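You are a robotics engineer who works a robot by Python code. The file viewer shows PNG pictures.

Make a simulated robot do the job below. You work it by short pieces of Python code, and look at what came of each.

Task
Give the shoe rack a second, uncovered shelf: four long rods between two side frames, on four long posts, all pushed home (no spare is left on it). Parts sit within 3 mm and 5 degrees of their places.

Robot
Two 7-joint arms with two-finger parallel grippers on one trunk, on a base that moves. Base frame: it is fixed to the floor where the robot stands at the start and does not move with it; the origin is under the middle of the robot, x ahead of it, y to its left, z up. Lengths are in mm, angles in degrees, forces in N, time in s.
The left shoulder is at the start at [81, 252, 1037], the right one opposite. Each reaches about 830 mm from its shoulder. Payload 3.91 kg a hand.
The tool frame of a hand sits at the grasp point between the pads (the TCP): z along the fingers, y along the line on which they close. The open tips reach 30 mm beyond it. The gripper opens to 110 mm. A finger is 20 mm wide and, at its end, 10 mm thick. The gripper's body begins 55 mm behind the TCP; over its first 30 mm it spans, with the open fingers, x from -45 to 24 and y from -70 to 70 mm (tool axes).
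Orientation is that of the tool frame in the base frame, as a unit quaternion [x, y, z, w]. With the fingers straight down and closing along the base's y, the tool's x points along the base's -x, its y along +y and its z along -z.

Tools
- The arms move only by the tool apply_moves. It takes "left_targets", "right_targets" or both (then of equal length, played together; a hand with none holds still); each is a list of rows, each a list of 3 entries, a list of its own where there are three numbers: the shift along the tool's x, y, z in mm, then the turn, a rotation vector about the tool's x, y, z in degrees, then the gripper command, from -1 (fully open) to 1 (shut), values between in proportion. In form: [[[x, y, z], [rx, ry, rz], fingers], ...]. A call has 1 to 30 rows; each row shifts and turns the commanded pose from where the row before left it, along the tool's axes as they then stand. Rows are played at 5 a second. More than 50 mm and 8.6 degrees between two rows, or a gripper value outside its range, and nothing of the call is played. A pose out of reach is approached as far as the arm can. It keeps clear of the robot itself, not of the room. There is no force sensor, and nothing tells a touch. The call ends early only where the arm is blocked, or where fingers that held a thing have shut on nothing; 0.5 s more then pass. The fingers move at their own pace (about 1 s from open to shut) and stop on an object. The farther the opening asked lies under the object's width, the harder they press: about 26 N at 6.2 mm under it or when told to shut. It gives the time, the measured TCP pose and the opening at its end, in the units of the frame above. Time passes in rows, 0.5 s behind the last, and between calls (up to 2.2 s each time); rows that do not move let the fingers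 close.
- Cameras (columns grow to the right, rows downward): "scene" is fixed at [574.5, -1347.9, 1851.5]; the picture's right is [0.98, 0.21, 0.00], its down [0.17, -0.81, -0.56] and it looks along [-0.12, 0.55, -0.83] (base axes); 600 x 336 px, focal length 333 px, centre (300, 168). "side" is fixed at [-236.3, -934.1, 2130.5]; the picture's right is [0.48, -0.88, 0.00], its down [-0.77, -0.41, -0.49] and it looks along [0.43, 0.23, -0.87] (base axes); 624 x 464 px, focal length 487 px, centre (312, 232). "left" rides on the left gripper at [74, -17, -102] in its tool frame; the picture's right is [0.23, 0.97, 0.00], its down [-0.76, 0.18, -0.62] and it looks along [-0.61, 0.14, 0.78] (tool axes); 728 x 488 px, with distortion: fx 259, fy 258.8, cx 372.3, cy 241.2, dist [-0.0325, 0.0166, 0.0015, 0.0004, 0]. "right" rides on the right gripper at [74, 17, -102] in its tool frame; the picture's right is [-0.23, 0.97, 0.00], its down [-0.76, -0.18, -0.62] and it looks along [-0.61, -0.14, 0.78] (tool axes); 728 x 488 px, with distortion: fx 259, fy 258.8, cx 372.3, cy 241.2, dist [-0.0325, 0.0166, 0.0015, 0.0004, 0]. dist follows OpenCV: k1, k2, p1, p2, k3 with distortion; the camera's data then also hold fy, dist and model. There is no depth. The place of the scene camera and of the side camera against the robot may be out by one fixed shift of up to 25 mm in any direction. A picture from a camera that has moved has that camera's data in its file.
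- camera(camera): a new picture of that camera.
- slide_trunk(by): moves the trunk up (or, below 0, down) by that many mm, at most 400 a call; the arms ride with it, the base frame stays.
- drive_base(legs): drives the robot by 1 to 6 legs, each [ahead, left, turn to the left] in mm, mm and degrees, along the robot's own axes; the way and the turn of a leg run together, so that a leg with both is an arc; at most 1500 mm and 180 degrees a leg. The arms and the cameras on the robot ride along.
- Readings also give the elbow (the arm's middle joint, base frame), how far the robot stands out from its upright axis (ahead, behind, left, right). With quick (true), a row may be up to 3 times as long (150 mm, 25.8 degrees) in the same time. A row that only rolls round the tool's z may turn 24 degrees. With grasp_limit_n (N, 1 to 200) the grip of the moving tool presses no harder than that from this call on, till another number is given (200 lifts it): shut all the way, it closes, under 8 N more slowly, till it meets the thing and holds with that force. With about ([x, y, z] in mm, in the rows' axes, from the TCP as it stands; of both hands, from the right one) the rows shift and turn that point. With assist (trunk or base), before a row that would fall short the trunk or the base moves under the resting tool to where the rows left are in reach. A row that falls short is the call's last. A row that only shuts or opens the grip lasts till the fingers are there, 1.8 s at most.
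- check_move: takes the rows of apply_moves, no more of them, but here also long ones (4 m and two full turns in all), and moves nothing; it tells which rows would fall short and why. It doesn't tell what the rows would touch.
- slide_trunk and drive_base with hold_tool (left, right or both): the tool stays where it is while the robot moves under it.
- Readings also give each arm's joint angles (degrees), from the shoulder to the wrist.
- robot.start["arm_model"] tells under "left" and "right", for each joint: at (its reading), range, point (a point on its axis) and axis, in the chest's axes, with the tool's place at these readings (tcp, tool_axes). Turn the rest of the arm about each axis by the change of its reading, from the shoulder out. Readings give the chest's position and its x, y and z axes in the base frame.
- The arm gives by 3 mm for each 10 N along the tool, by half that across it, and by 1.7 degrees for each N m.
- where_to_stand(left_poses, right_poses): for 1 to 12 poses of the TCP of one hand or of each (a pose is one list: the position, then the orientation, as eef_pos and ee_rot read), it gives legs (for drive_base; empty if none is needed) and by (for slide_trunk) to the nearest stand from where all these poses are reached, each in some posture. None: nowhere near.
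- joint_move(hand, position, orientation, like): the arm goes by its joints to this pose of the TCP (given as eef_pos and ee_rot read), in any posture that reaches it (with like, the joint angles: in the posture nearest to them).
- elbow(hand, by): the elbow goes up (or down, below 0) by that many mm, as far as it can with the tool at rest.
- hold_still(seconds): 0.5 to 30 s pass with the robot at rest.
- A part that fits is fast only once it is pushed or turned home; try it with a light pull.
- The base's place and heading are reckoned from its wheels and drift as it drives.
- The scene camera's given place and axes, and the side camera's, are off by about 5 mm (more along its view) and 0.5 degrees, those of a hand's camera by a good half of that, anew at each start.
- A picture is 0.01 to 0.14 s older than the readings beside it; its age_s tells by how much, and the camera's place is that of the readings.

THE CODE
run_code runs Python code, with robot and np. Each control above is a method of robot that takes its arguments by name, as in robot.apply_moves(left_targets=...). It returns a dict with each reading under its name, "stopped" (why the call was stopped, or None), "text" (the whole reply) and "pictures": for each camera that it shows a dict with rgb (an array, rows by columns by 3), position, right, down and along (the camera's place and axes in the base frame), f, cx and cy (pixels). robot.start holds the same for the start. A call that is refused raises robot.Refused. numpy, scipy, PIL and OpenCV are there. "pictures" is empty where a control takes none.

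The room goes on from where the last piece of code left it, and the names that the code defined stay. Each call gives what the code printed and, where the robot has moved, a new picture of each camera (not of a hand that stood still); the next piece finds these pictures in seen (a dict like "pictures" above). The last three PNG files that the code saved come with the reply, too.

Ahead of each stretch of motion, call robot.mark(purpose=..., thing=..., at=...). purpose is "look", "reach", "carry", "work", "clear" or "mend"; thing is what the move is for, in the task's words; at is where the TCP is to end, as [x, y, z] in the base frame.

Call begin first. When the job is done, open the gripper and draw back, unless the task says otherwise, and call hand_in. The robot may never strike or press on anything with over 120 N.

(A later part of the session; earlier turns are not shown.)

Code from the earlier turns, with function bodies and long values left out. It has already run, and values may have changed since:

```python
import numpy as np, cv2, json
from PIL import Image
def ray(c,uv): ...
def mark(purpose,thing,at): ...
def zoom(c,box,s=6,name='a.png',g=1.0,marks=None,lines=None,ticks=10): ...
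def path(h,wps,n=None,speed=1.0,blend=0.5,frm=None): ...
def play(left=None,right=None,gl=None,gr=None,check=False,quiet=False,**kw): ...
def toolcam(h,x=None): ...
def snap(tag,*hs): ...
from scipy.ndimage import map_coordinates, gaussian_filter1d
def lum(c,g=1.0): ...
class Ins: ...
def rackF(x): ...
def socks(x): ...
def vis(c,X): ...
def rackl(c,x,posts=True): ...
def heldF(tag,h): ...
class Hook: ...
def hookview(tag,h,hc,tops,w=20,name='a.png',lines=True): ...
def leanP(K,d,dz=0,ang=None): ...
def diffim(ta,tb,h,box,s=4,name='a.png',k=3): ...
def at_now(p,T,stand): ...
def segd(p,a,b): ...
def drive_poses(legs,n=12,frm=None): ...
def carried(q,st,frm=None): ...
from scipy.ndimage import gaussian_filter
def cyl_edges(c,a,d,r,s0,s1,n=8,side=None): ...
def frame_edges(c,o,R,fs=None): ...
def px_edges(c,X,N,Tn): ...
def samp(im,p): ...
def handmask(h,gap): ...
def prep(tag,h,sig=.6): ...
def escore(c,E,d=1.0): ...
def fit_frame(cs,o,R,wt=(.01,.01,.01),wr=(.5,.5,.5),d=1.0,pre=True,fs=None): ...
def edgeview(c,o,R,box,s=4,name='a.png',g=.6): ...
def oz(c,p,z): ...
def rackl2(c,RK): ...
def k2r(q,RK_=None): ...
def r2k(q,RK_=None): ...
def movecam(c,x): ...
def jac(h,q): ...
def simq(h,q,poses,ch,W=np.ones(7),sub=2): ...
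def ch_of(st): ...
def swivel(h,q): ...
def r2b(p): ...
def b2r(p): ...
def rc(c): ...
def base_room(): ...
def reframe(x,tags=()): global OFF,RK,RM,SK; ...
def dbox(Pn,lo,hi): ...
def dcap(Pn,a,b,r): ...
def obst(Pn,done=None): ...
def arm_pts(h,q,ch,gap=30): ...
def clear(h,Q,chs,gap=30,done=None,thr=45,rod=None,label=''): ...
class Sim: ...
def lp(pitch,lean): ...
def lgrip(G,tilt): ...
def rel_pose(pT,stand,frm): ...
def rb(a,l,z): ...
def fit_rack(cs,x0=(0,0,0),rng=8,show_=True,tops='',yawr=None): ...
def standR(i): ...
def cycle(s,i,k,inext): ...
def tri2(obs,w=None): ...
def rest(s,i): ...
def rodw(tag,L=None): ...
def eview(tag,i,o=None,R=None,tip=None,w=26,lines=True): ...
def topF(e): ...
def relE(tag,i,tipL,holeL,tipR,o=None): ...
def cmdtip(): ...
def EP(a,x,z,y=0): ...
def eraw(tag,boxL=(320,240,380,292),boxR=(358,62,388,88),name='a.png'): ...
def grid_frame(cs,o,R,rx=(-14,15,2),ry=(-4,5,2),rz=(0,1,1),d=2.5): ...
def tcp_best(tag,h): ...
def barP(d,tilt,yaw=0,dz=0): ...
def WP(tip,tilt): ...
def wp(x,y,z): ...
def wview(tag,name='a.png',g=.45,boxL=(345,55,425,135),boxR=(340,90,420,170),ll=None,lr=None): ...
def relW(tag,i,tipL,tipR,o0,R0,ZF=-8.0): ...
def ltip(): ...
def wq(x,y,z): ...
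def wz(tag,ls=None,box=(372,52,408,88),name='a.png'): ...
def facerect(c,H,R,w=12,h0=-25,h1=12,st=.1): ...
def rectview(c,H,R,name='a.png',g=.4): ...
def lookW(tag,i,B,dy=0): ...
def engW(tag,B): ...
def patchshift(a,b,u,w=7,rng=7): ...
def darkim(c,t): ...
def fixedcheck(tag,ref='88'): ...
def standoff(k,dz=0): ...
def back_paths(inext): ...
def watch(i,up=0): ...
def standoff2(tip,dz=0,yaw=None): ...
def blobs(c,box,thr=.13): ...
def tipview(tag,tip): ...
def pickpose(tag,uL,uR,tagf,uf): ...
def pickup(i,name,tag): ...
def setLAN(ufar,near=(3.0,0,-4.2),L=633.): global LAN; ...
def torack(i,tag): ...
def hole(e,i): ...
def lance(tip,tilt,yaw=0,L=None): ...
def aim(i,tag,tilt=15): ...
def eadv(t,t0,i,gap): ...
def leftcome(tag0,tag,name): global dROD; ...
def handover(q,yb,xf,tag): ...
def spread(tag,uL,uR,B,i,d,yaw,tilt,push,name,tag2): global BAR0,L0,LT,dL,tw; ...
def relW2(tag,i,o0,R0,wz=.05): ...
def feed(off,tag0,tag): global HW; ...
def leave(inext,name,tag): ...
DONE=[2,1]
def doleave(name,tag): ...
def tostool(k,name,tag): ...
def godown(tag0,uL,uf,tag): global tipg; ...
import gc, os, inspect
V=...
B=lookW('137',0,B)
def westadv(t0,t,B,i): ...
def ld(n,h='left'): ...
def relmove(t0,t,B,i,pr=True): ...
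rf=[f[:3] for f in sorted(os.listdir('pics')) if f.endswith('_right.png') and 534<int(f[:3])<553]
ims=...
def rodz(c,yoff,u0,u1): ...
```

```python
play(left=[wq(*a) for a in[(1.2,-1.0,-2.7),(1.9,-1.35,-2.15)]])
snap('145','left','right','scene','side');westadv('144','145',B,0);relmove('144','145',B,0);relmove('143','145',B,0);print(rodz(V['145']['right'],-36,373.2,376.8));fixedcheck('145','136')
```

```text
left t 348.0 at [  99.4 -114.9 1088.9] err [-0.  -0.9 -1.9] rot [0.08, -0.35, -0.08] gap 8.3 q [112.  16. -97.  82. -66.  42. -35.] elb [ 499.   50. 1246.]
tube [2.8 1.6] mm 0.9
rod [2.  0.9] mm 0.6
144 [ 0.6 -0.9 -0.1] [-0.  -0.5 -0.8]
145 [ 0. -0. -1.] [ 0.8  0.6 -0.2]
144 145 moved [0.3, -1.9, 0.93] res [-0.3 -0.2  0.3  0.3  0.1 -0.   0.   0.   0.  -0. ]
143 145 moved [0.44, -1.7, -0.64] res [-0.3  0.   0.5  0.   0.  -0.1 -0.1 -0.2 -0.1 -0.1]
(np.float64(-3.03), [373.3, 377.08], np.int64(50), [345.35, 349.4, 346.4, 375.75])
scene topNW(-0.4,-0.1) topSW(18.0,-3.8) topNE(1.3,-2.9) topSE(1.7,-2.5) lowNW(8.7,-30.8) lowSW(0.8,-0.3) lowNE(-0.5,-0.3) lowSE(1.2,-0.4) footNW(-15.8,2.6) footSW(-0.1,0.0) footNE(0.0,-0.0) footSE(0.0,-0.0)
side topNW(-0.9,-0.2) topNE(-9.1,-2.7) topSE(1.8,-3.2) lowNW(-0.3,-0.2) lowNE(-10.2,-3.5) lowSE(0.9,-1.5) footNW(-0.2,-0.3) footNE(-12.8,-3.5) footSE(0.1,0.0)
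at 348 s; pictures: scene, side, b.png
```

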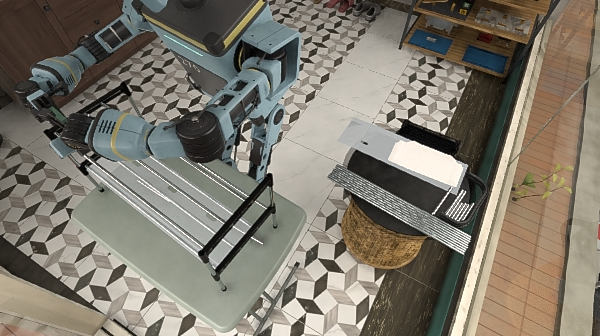

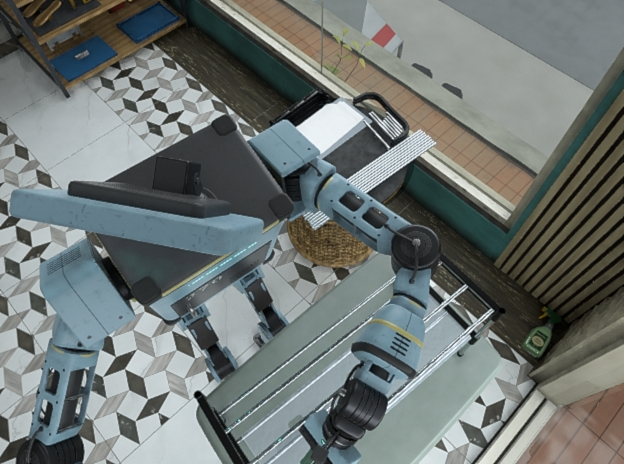

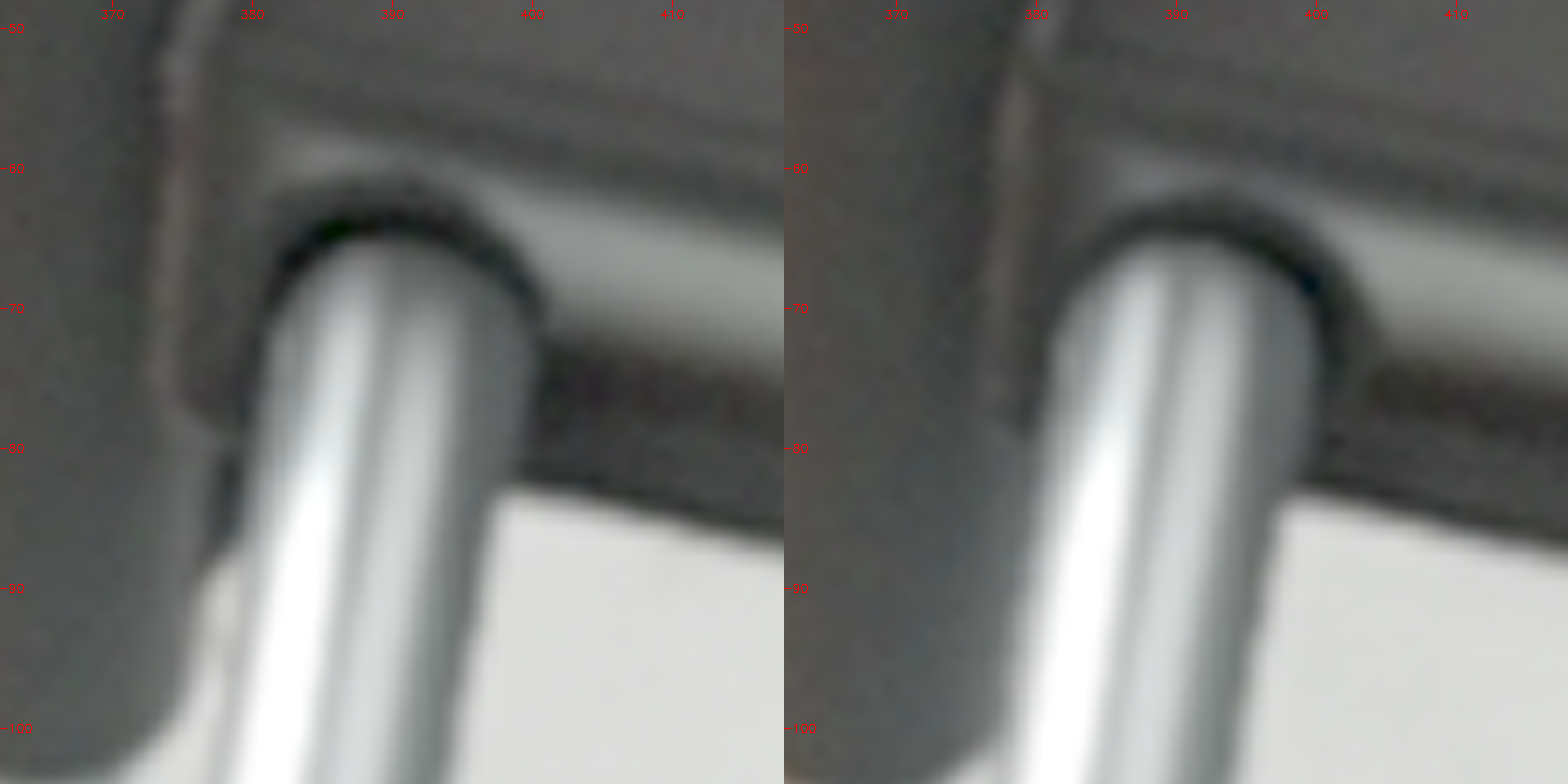

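```python
play(left=[wq(*a) for a in[(1.3,-1.1,-2.2),(.8,-.7,-2.3),(.4,-.3,-2.4),(0,.1,-2.45),(-.5,.4,-2.5)]])
snap('146','left','right','scene','side');westadv('145','146',B,0);relmove('145','146',B,0);relmove('143','146',B,0);print(rodz(V['146']['right'],-36,373.2,376.8));fixedcheck('146','136')
```

```text
left t 349.5 at [  97.3 -112.6 1090.9] err [ 0.3 -0.3  0.5] rot [0.04, -0.23, 0.17] gap 8.3 q [113.  16. -98.  83. -66.  42. -34.] elb [ 503.   51. 1249.]
tube [-3.5  2.8] mm 1.7
rod [-3.9  3.6] mm 2.3
145 [ 0. -0. -1.] [ 0.8  0.6 -0.2]
146 [-0.7  0.8  0.2] [ 0.5  0.7 -0.3]
145 146 moved [-1.04, 1.71, 0.76] res [-0.  -0.9  0.   1.   0.4 -0.1  0.1  0.   0.1  0. ]
143 146 moved [-1.18, -0.07, 0.02] res [-0.  -0.2  0.   0.3  0.   0.   0.1 -0.   0.   0.1]
(np.float64(-2.63), [373.17, 377.17], np.int64(48), [345.5, 349.35, 346.3, 376.1])
scene topNW(-0.6,-0.1) topSW(13.8,-2.5) topNE(1.6,1.1) topSE(-0.3,0.8) lowNW(-2.4,-7.4) lowSW(0.8,-0.3) lowNE(-0.6,-0.2) lowSE(1.2,-0.0) footNW(-11.8,-0.4) footSW(-0.1,0.0) footNE(0.0,-0.0) footSE(0.0,0.0)
side topNW(-1.4,-0.1) topNE(-9.4,-2.3) topSE(0.1,1.2) lowNW(-0.7,0.6) lowNE(-10.4,-2.9) lowSE(1.1,-0.1) footNW(-0.5,-0.8) footNE(-13.1,-2.3) footSE(0.1,0.0)
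at 349 s; pictures: scene, side, b.png
```

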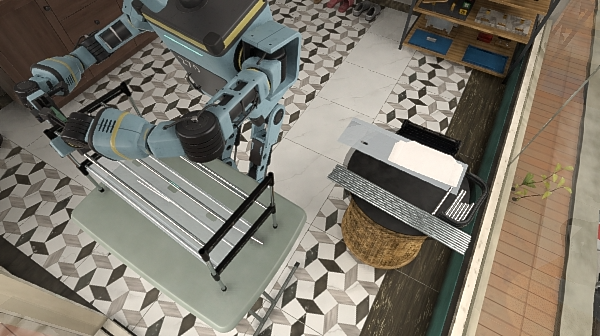

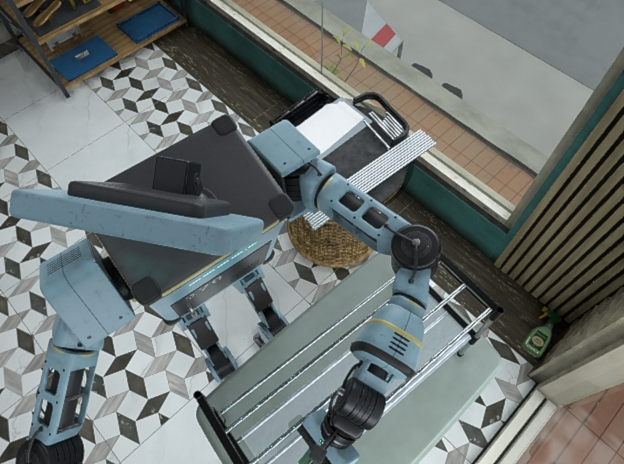

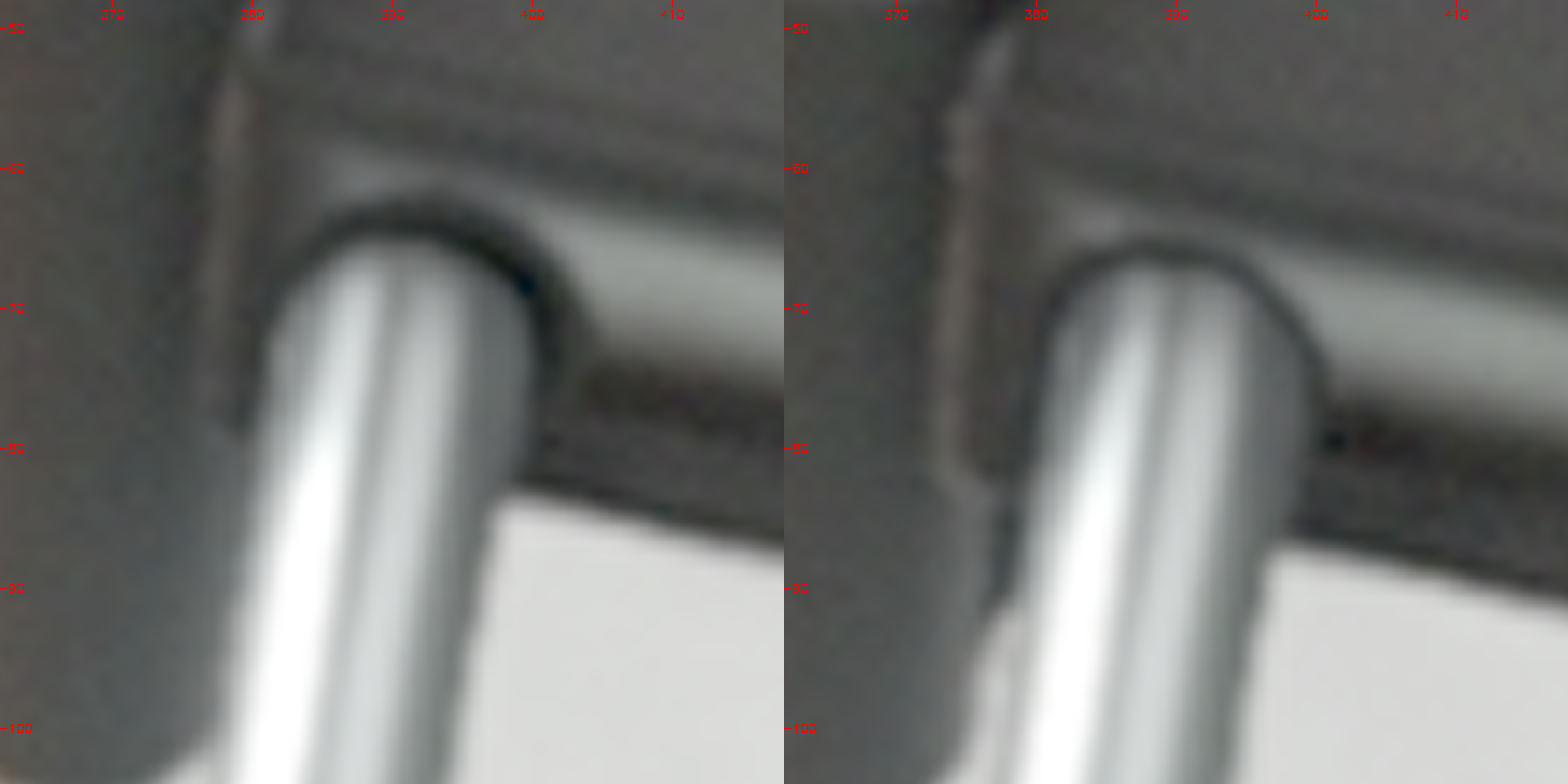

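```python
mark('work','third long rod into the west side frame',wq(-3,-.4,-1.5)[0])
play(left=[wq(*a) for a in[(-1.1,0,-2.0),(-1.6,-.3,-1.6),(-2,-.4,-1.5)]],right=[barP(4.2,.5,-2.1,.8),barP(3.9,.45,-1.9,.8),barP(3.6,.4,-1.6,.8)])
snap('147','left','right','scene','side');westadv('143','147',B,0);relmove('143','147',B,0);fixedcheck('147','88')
```

```text
left t 350.4 at [  95.5 -113.6 1090.9] err [-0.  -0.4 -0.5] rot [0.04, -0.2, -0.11] gap 8.3 q [112.  16. -97.  82. -66.  42. -35.] elb [ 499.   49. 1248.]
right t 350.4 at [ -28.8  -76.8 1075.1] err [-0.2  0.5 -1.5] rot [0.05, -0.3, -0.16] gap 21.2 q [ 55.  48. -35.  87. 144. -69.   9.] elb [-294.  226. 1048.]
tube [-1.6  4.5] mm 2.8
rod [1.7 4.6] mm 3.0
143 [-0.2 -1.2  0.3] [-0.  -0.4 -0.8]
147 [-0.3 -1.4 -2.2] [0.5 2.4 0.4]
143 147 moved [-3.31, -0.92, 0.08] res [ 0.1 -0.7  0.3  1.1  0.  -0.6  0.1 -0.6 -0.  -0.5]
scene topNW(1.5,1.6) topSW(-11.8,2.3) topNE(2.8,-0.8) topSE(4.3,0.2) lowNW(62.2,-2.0) lowSW(-0.5,-0.2) lowNE(0.3,-0.6) lowSE(1.0,-0.4) footNW(0.6,-36.4) footSW(-0.1,-0.1) footNE(-0.2,-0.2) footSE(-0.2,-0.2)
side topNW(3.0,1.3) topNE(-20.8,15.1) topSE(3.2,-0.6) lowNW(1.3,0.4) lowNE(-9.1,17.1) lowSE(0.7,-1.3) footNW(0.6,-3.2) footNE(-10.0,20.4) footSE(-0.0,-0.1)
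at 350 s; pictures: scene, side, b.png
```

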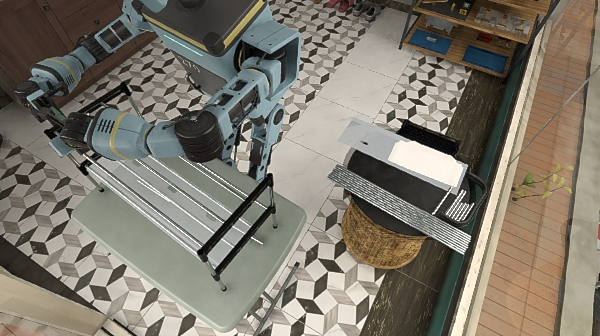

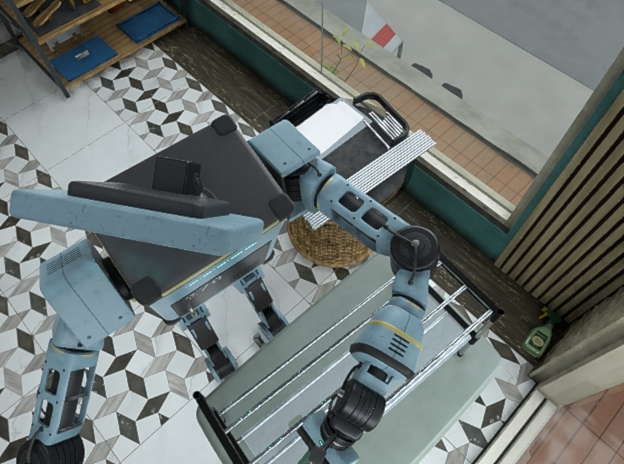

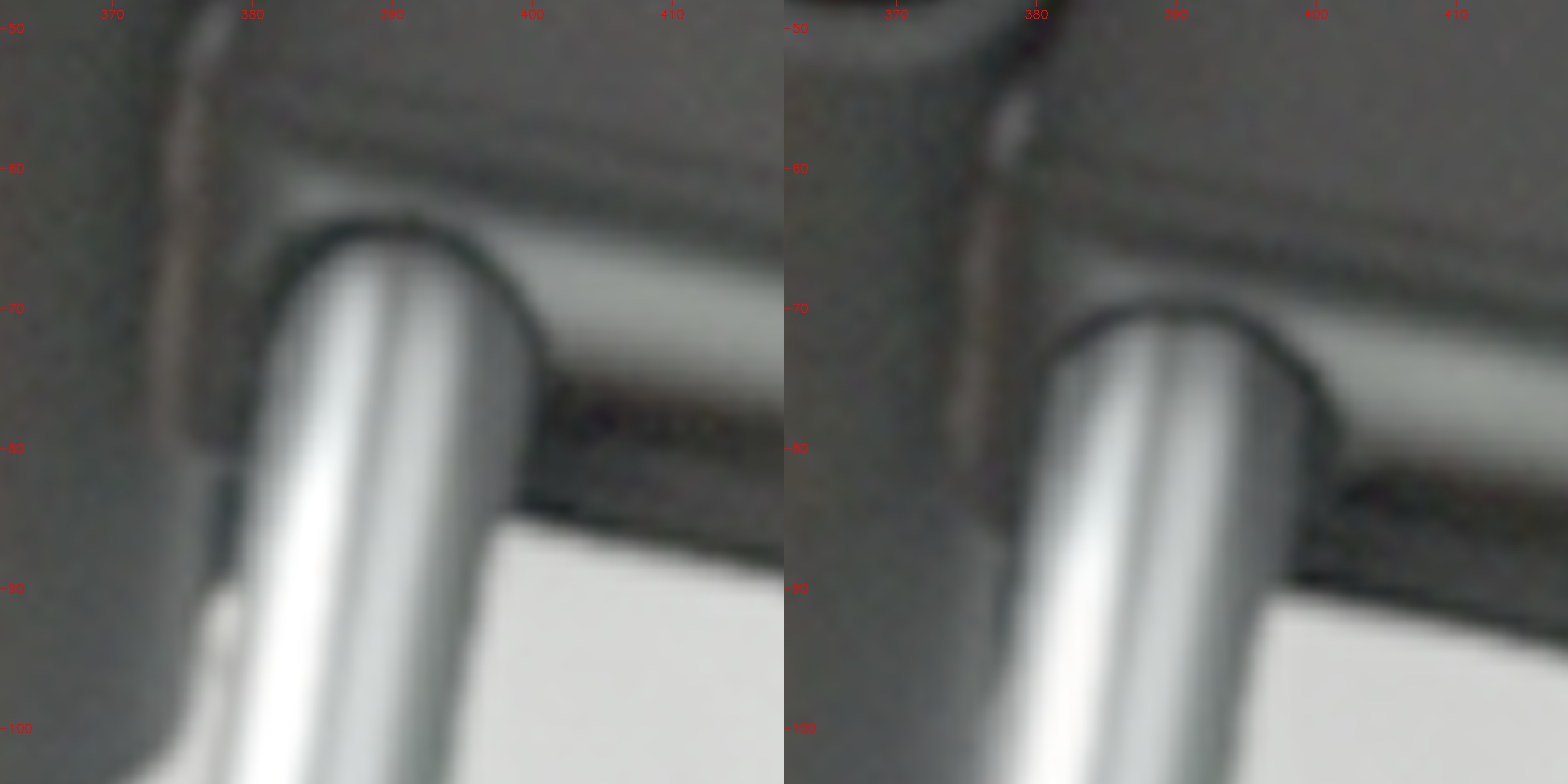

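```python
play(left=[wq(*a) for a in[(-3,-.2,-1.5),(-4.3,-.2,-1.5),(-5.4,-.2,-1.5),(-6,-.2,-1.5)]],right=[barP(3.4,.3,-1.3,.8),barP(3.1,.2,-1,.8),barP(2.9,.1,-.7,.7),barP(2.8,0,-.5,.7)])
snap('148','left','right','scene','side');westadv('147','148',B,0);relmove('147','148',B,0);fixedcheck('148','88')
BAR0=barP(1.5,0,-.5,0);DONE.append(0)
L_,R_,gs=leave(3,'third long rod','149');print(standR(3))
```

```text
left t 351.3 at [  91.8 -113.7 1090.1] err [ 0.3 -0.7 -1.3] rot [0.14, -0.34, -0.23] gap 8.3 q [112.  15. -97.  82. -66.  42. -34.] elb [ 496.   51. 1249.]
right t 351.3 at [ -29.   -78.  1076.4] err [-1.2 -0.2 -0.3] rot [0.1, -0.15, -0.25] gap 21.2 q [ 55.  47. -35.  86. 144. -70.   9.] elb [-295.  224. 1048.]
tube [13.7 18.5] mm 11.1
rod [-0.6  4. ] mm 2.6
147 [-0.3 -1.4 -2.2] [0.5 2.4 0.4]
148 [ 0.6 -1.8 -0.4] [0.1 0.3 0.6]
147 148 moved [-1.49, 0.48, 1.65] res [ 0.1 -2.3  0.3  3.1  0.5 -0.9  0.2 -0.9  0.2 -0.8]
scene topNW(-2.1,1.7) topSW(-12.1,2.1) topNE(0.5,-0.0) topSE(2.9,0.7) lowNW(55.1,-0.5) lowSW(-0.6,-0.1) lowNE(-0.1,-0.2) lowSE(0.5,-0.3) footNW(-27.7,19.0) footSW(-0.1,-0.1) footNE(-0.2,-0.3) footSE(-0.2,-0.1)
side topNW(-0.8,1.3) topNE(-24.9,14.7) topSE(2.4,0.4) lowNW(-0.7,1.4) lowNE(-11.2,14.7) lowSE(0.2,-0.8) footNW(-0.2,17.3) footNE(-12.2,18.0) footSE(0.0,-0.0)
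 left 19 q [134, 62, -96, 82, -62, 97, -66] sw 75 lim [] min|q6| 42 dq 4 {'rod1:finger': (38, 1), 'rod1:body': (28, 1), 'rod0:finger': (8, 1), 'rod0:scam': (18, 0)}
 right 19 q [80, 52, -37, 89, 140, -76, 34] sw 50 lim [] min|q6| 70 dq 3 {'W:finger': (6, 1), 'rod1:finger': (28, 0), 'rod0:finger': (28, 1)}
drive left 12 q [134, 62, -96, 82, -62, 97, -66] sw 75 lim [] min|q6| 97 dq 0 {}
drive right 12 q [80, 52, -37, 89, 140, -76, 34] sw 50 lim [] min|q6| 76 dq 0 {}
down right 14 q [13, 6, -36, 83, 120, -28, -30] sw 17 lim [] min|q6| 18 dq 12 {}
trunk left 10 q [147, 68, -89, 91, -63, 100, -61] sw 56 lim [] min|q6| 97 dq 2 {}
trunk right 10 q [22, 7, -36, 90, 117, -27, -30] sw 22 lim [] min|q6| 27 dq 1 {}
grip right 4 q [32, -9, -31, 62, 120, -34, -45] sw 10 lim [] min|q6| 29 dq 10 {'rods:finger': (8, 2), 'stool:finger': (28, 3), 'rods:body': (43, 3)}
 right 3 q [31, 0, -38, 79, 116, -25, -29] sw 21 lim [] min|q6| 25 dq 8 {'rods:finger': (-4, 0), 'rods:ROD': (2, 0), 'stool:finger': (35, 0), 'stool:ROD': (12, 0)}
trunk left 10 q [135, 63, -96, 83, -62, 97, -66] sw 75 lim [] min|q6| 97 dq 1 {}
trunk right 10 q [22, -2, -37, 72, 119, -27, -31] sw 15 lim [] min|q6| 25 dq 1 {'rods:finger': (16, 0), 'rods:ROD': (40, 0)}
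raise right 15 q [81, 54, -39, 88, 142, -75, 33] sw 51 lim [] min|q6| 16 dq 12 {}
drive left 12 q [135, 63, -96, 83, -62, 97, -66] sw 75 lim [] min|q6| 97 dq 0 {}
drive right 12 q [81, 54, -39, 88, 142, -75, 33] sw 51 lim [] min|q6| 75 dq 0 {}
watch left 3 q [127, 67, -99, 90, -66, 87, -67] sw 80 lim [] min|q6| 87 dq 5 {'E:finger': (41, 2), 'rod2:finger': (41, 2)}
pre right 3 q [84, 50, -43, 93, 135, -70, 38] sw 54 lim [] min|q6| 70 dq 3 {'E:ROD': (-10, 2)}
ins right 4 q [65, 49, -40, 93, 140, -64, 20] sw 57 lim [] min|q6| 64 dq 7 {'E:ROD': (-15, 0), 'W:finger': (22, 3), 'W:body': (32, 3), 'W:ROD': (39, 3)}
lgrip left 13 q [118, 19, -97, 92, -65, 38, -29] sw 106 lim [] min|q6| 38 dq 5 {}
bar right 5 q [62, 44, -38, 75, 144, -76, 7] sw 53 lim [] min|q6| 67 dq 8 {'W:finger': (3, 4), 'rod2:finger': (26, 4)}
lower left 3 q [116, 15, -101, 90, -69, 37, -27] sw 111 lim [] min|q6| 37 dq 2 {'rod2:finger': (42, 2), 'rod2:body': (44, 2)}
(200, 616.3, -90)
at 351 s; pictures: scene, side, b.png
```

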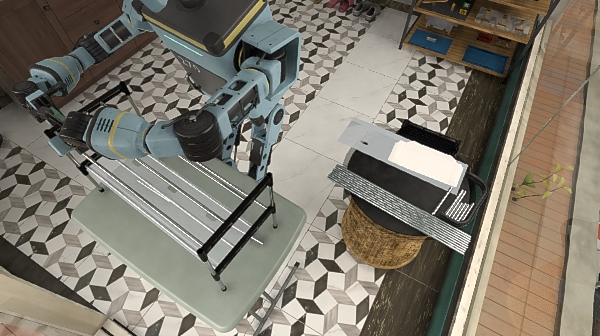

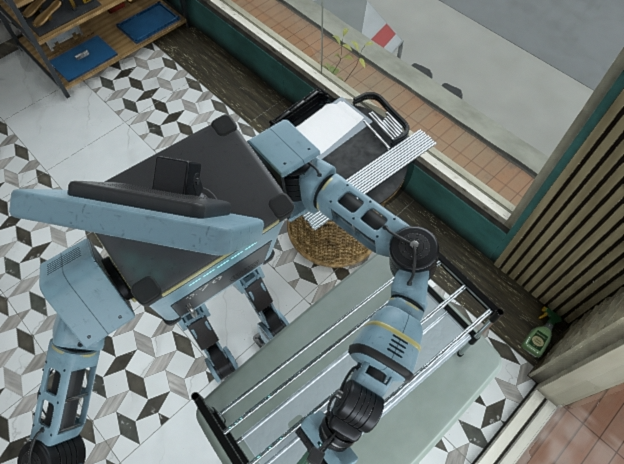

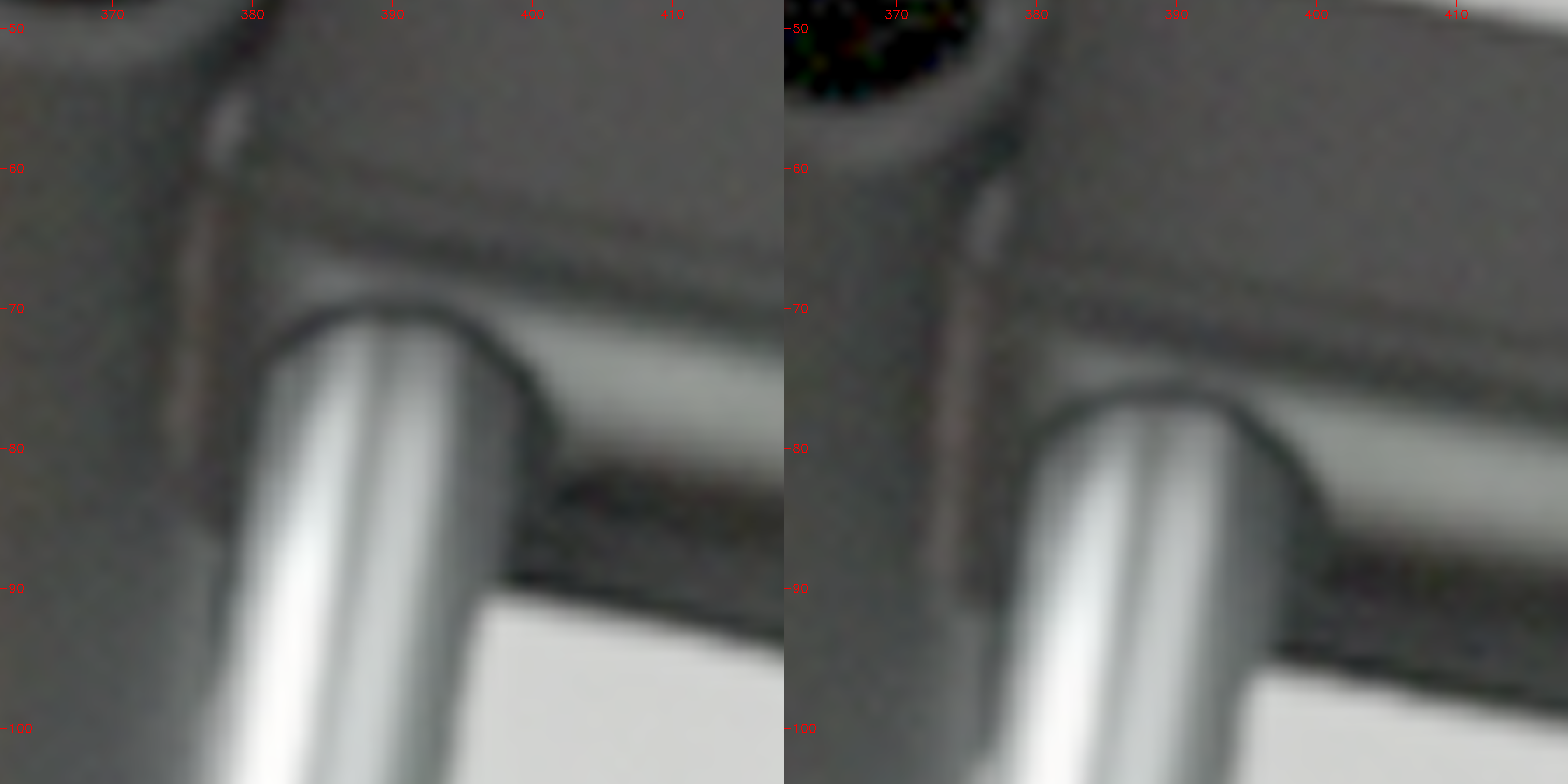

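```python
doleave('third long rod','149')
zoom(V['149']['right'],(0,0,480,340),3,'b.png',.7,ticks=50)
```

```text
left t 355.9 at [ 574.5  -83.6 1227.8] err [-0.1 -0.8 -1. ] rot [0.02, 0.04, 0.08] gap 50.5 q [134.  62. -95.  82. -63.  98. -65.] elb [ 720.  208. 1296.]
right t 355.9 at [ -50.2  -76.8 1249.2] err [-0.2 -0.  -0.8] rot [0.17, -0.04, -0.11] gap 30.2 q [ 80.  52. -37.  89. 140. -76.  34.] elb [-316.  187. 1140.]
scene topNW(-0.1,0.4) topSW(-4.4,0.3) topNE(0.9,-0.2) topSE(3.3,0.4) lowNW(0.2,-0.4) lowSW(-0.6,-0.1) lowNE(0.0,-0.4) lowSE(0.5,0.1) footNW(-29.9,24.6) footSW(-0.1,-0.1) footNE(-0.2,-0.2) footSE(-0.2,-0.1)
side topNW(-0.3,0.1) topNE(1.5,0.1) topSE(3.1,-0.5) lowNW(-0.7,0.2) lowNE(0.0,0.1) lowSE(0.3,-1.2) footNW(-0.2,-1.2) footNE(-0.1,-0.1) footSE(-0.0,-0.1)
at 356 s; pictures: scene, right, left, side, b.png
```

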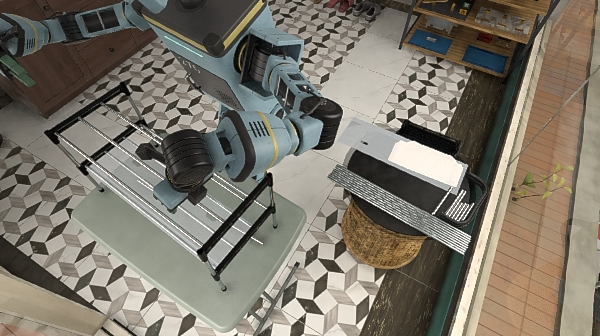

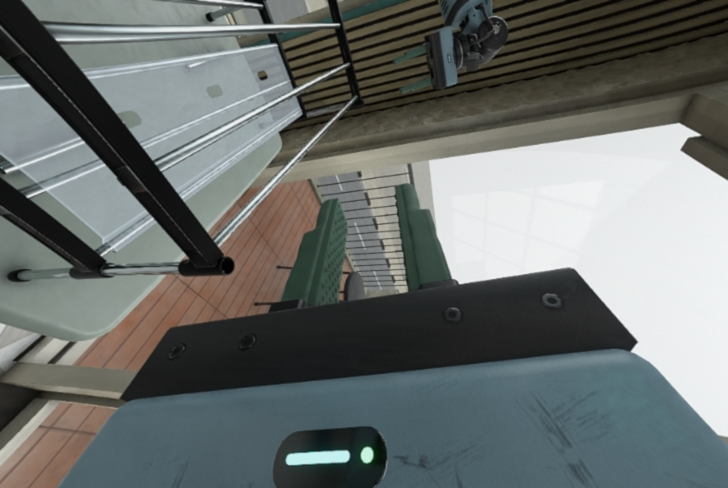

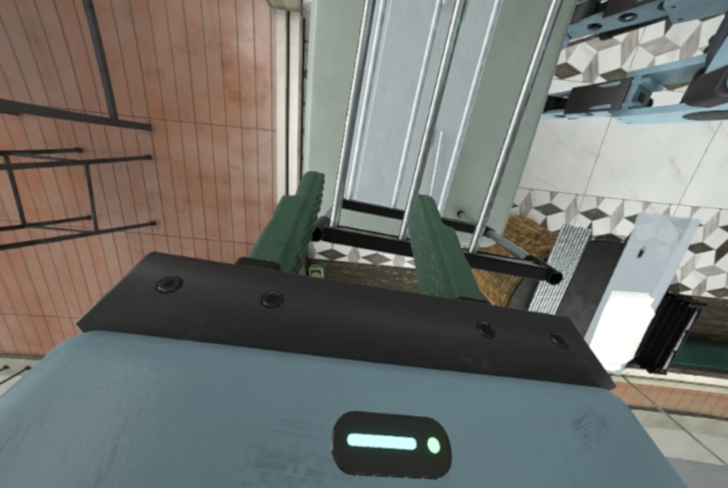

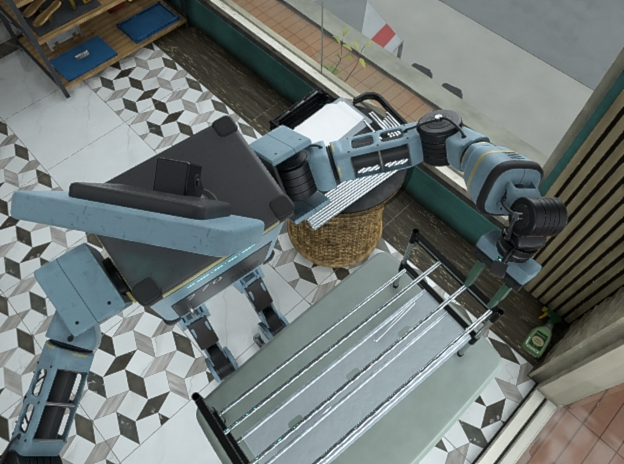

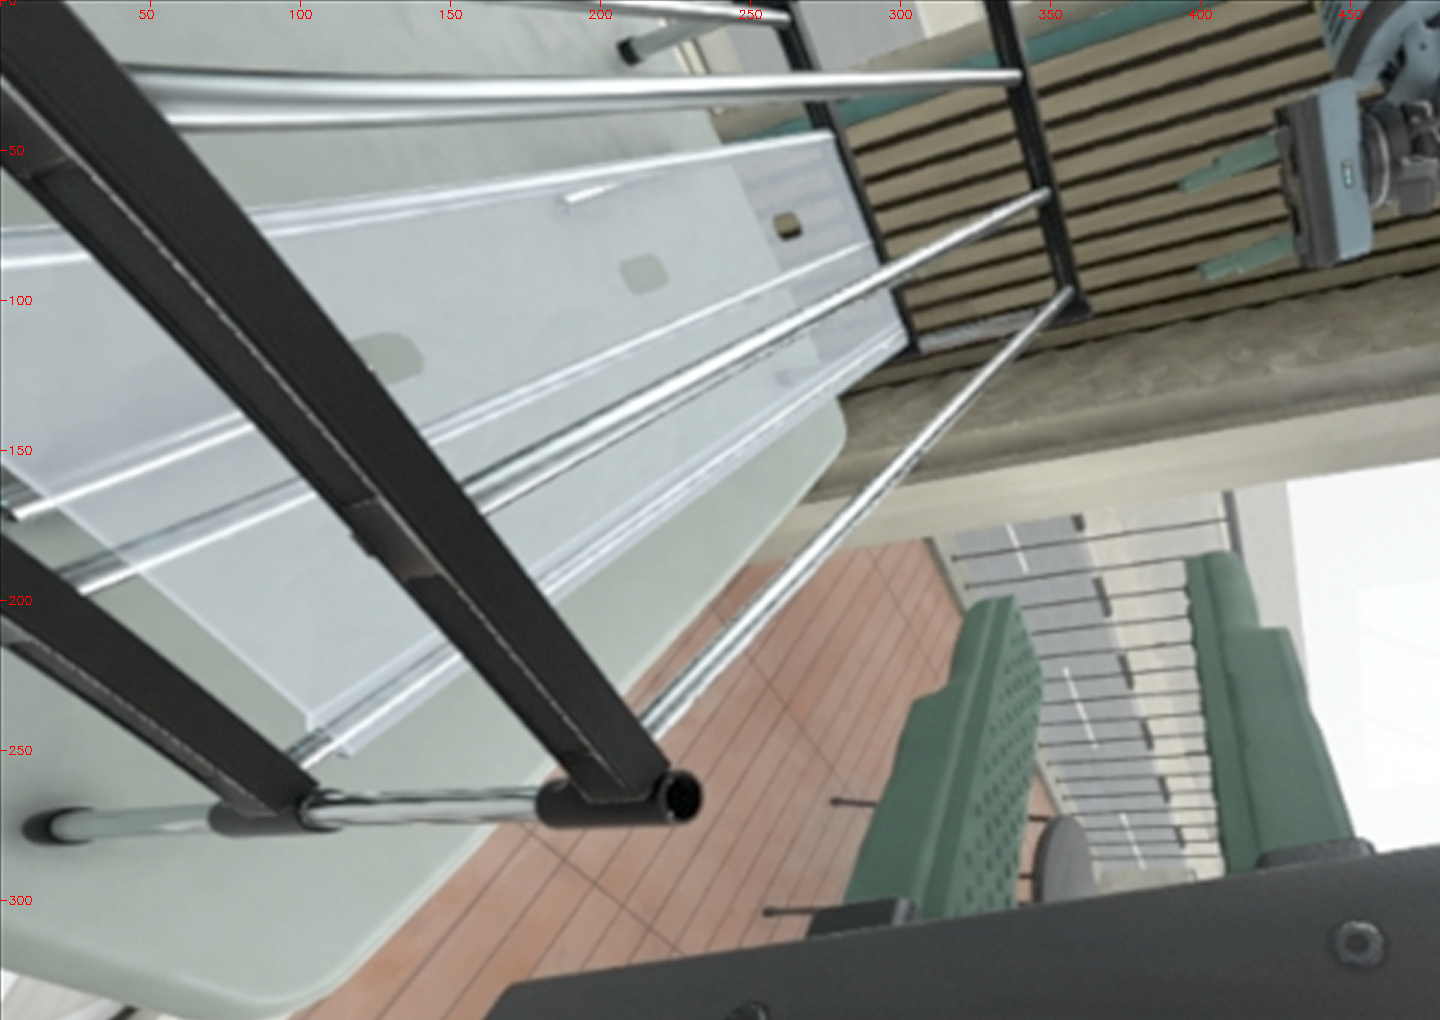

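```python
tostool(3,'fourth long rod','150')
snap('150f','scene','side');fixedcheck('150f')
```

```text
drive left 12 q [134, 62, -95, 82, -63, 98, -65] sw 74 lim [] min|q6| 98 dq 0 {}
drive right 12 q [80, 52, -37, 89, 140, -76, 34] sw 50 lim [] min|q6| 76 dq 0 {}
t 358.9 base [290.8 790.9 -58.7] trunk [-471.0, 43.0] out [555.0, 280.0, 597.0, 582.0]
left [ 877.8  573.7 1229. ] z [-0.25, -0.248, -0.936] x [-0.818, -0.463, 0.341] gap 50.5 q [134.  62. -95.  82. -63.  98. -65.] elb [ 846.  898. 1297.]
right [ 348.5  245.6 1248.9] z [0.832, 0.528, -0.172] x [-0.535, 0.845, 0.002] gap 30.2 q [ 80.  52. -37.  89. 141. -76.  34.] elb [ -16.  324. 1140.]
scene topNW(-0.0,0.5) topSW(-4.6,0.4) topNE(1.7,-0.1) topSE(3.4,0.6) lowNW(-0.1,0.6) lowSW(-0.5,0.0) lowNE(0.2,-0.0) lowSE(0.7,-0.1) footNW(0.2,0.1) footSW(0.0,0.0) footNE(0.0,0.0) footSE(0.1,0.0)
side topNW(-0.3,0.5) topNE(1.7,0.2) topSE(3.9,0.3) lowNW(-0.7,0.2) lowNE(0.2,0.2) lowSE(0.3,-0.8) footNW(-0.4,-0.3) footNE(-0.2,0.1) footSE(0.1,0.1)
at 359 s; pictures: scene, right, left, side, a.png
```

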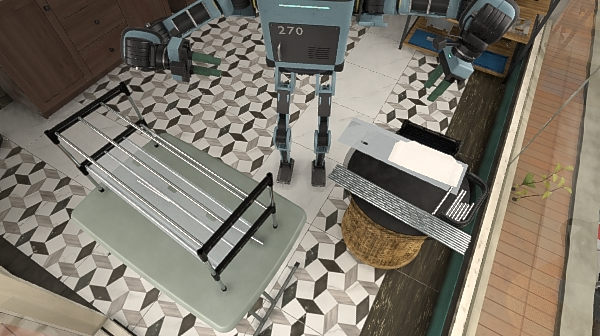

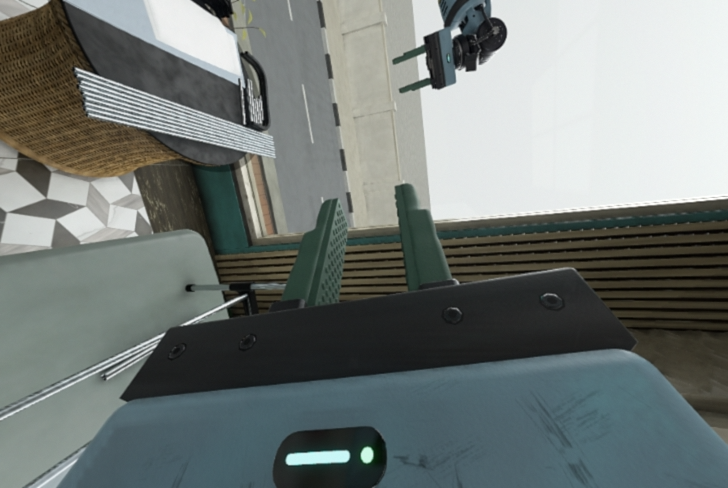

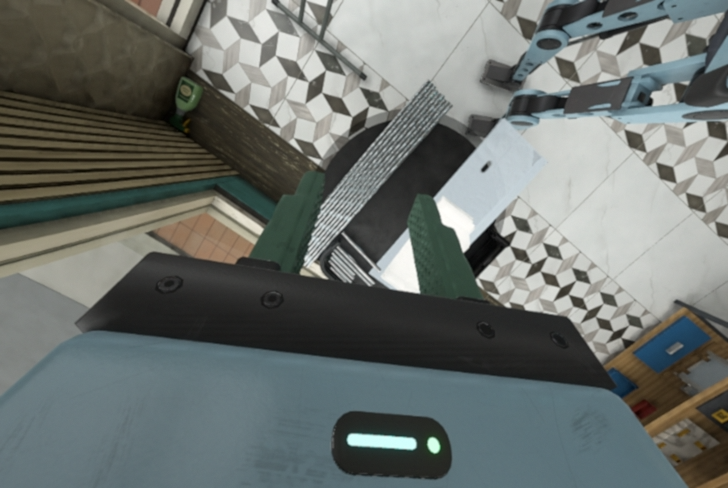

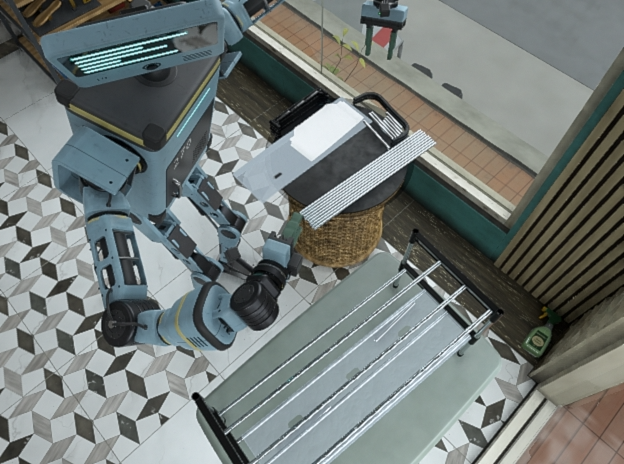

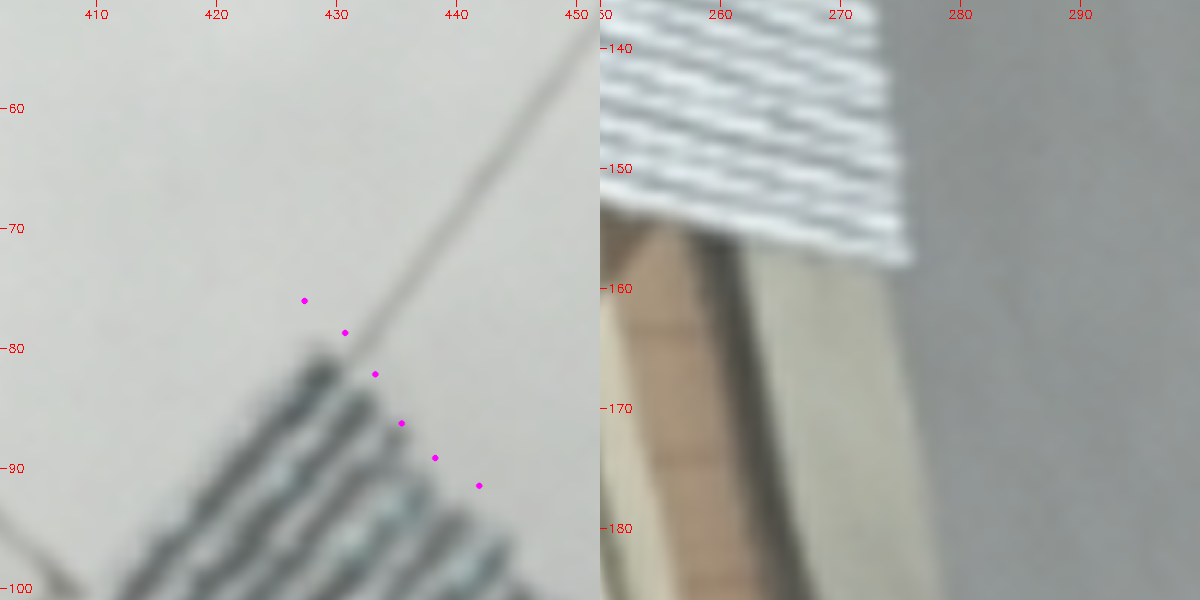

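```python
godown('150',(429.5,80.3),(275.6,156.7),'151')
```

```text
[614.9 524.8 585.5] 2.0932284771973193
 right 18 q [13, 5, -36, 82, 120, -28, -32] sw 16 lim [] min|q6| 17 dq 9 {}
right t 363.0 at [543.4 519.8 776. ] err [ 3.4 -2.1 -1.5] rot [-0.19, -0.17, -0.08] gap 30.2 q [ 13.   4. -36.  81. 120. -29. -32.] elb [ 86. 628. 882.]
t 365.3 base [290.7 791.1 -58.7] trunk [-324.0, 190.0] out [544.0, 312.0, 611.0, 338.0]
left [ 879.4  575.4 1082. ] z [-0.249, -0.253, -0.935] x [-0.817, -0.464, 0.343] gap 50.5 q [117.  62. -46.  91. -75. 115. -55.] elb [ 880.  859. 1066.]
right [542.1 521.2 630.7] z [0.999, 0.035, 0.001] x [-0.035, 0.999, -0.006] gap 30.2 q [ 22.   6. -37.  89. 117. -27. -31.] elb [ 82. 620. 730.]
at 365 s; pictures: scene, right, left, side, a.png
```

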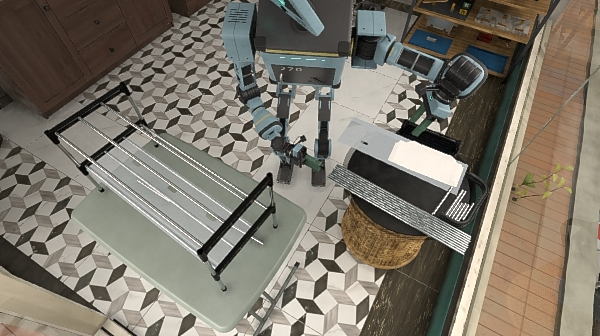

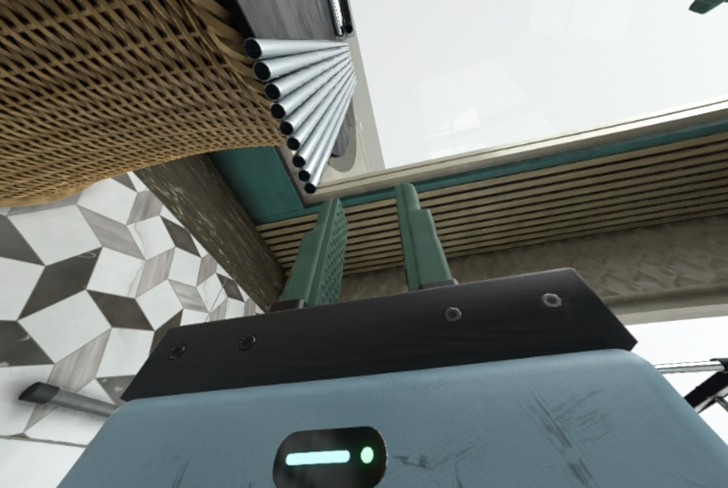

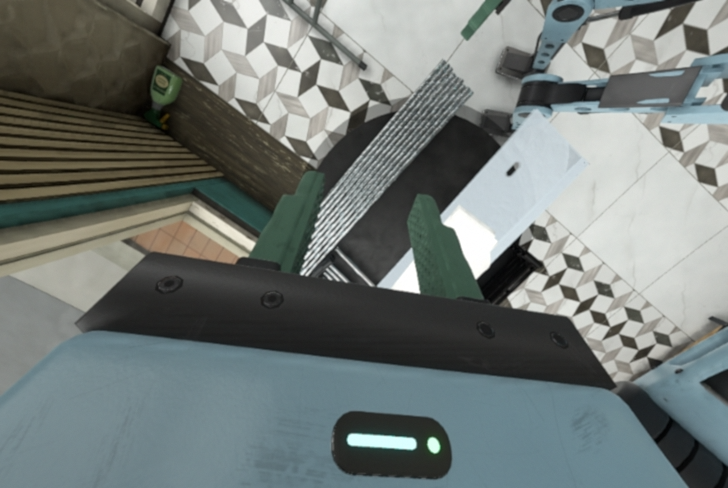

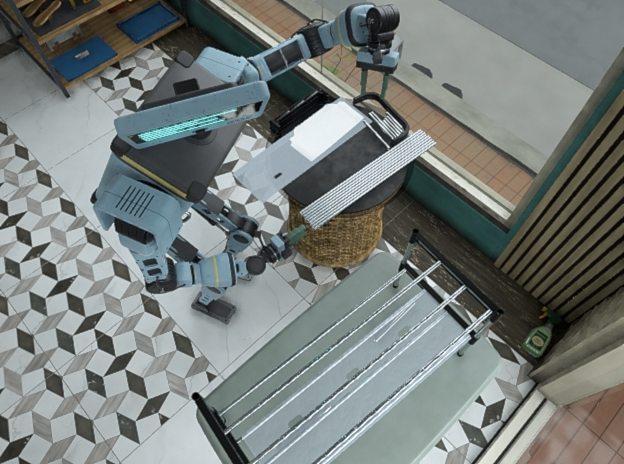

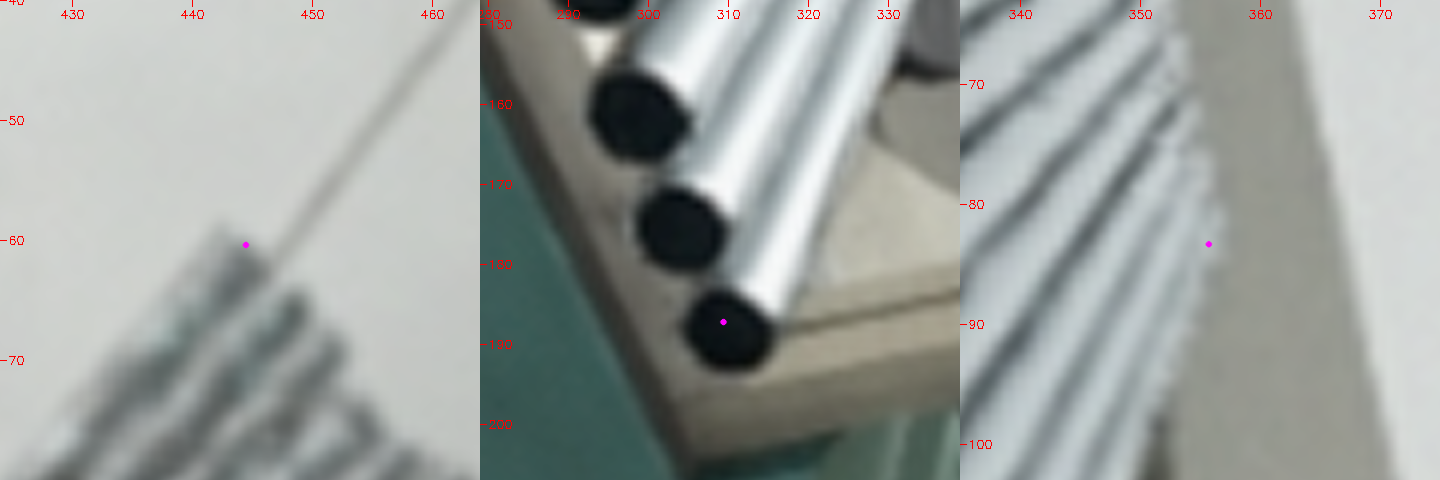

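```python
tip,g=pickpose('151',(444.7,60.3),(310.2,188.4),'150',(275.6,156.7))
assert abs(tip[2]-585.5)<2
play(right=path('right',[(g[0]-g[1][:,2]*50,g[1]),g],speed=.35))
snap('152')
zoom(V['152']['right'],(320,170,420,270),7,'a.png',.7,marks=np.array([[368.1,239.3]]))
```

```text
[614.4 524.1 585.9] [0.09, 0.87] [1253.   548.1  585.5] 2.150088490720835 [[354.8  79. ]]
right t 367.3 at [622.9 519.4 584.2] err [ 3.4 -1.4 -1.7] rot [0.22, 0.06, -0.02] gap 30.2 q [ 32.  -9. -32.  62. 123. -33. -46.] elb [179. 611. 736.]
at 367 s; pictures: scene, right, side, a.png
```

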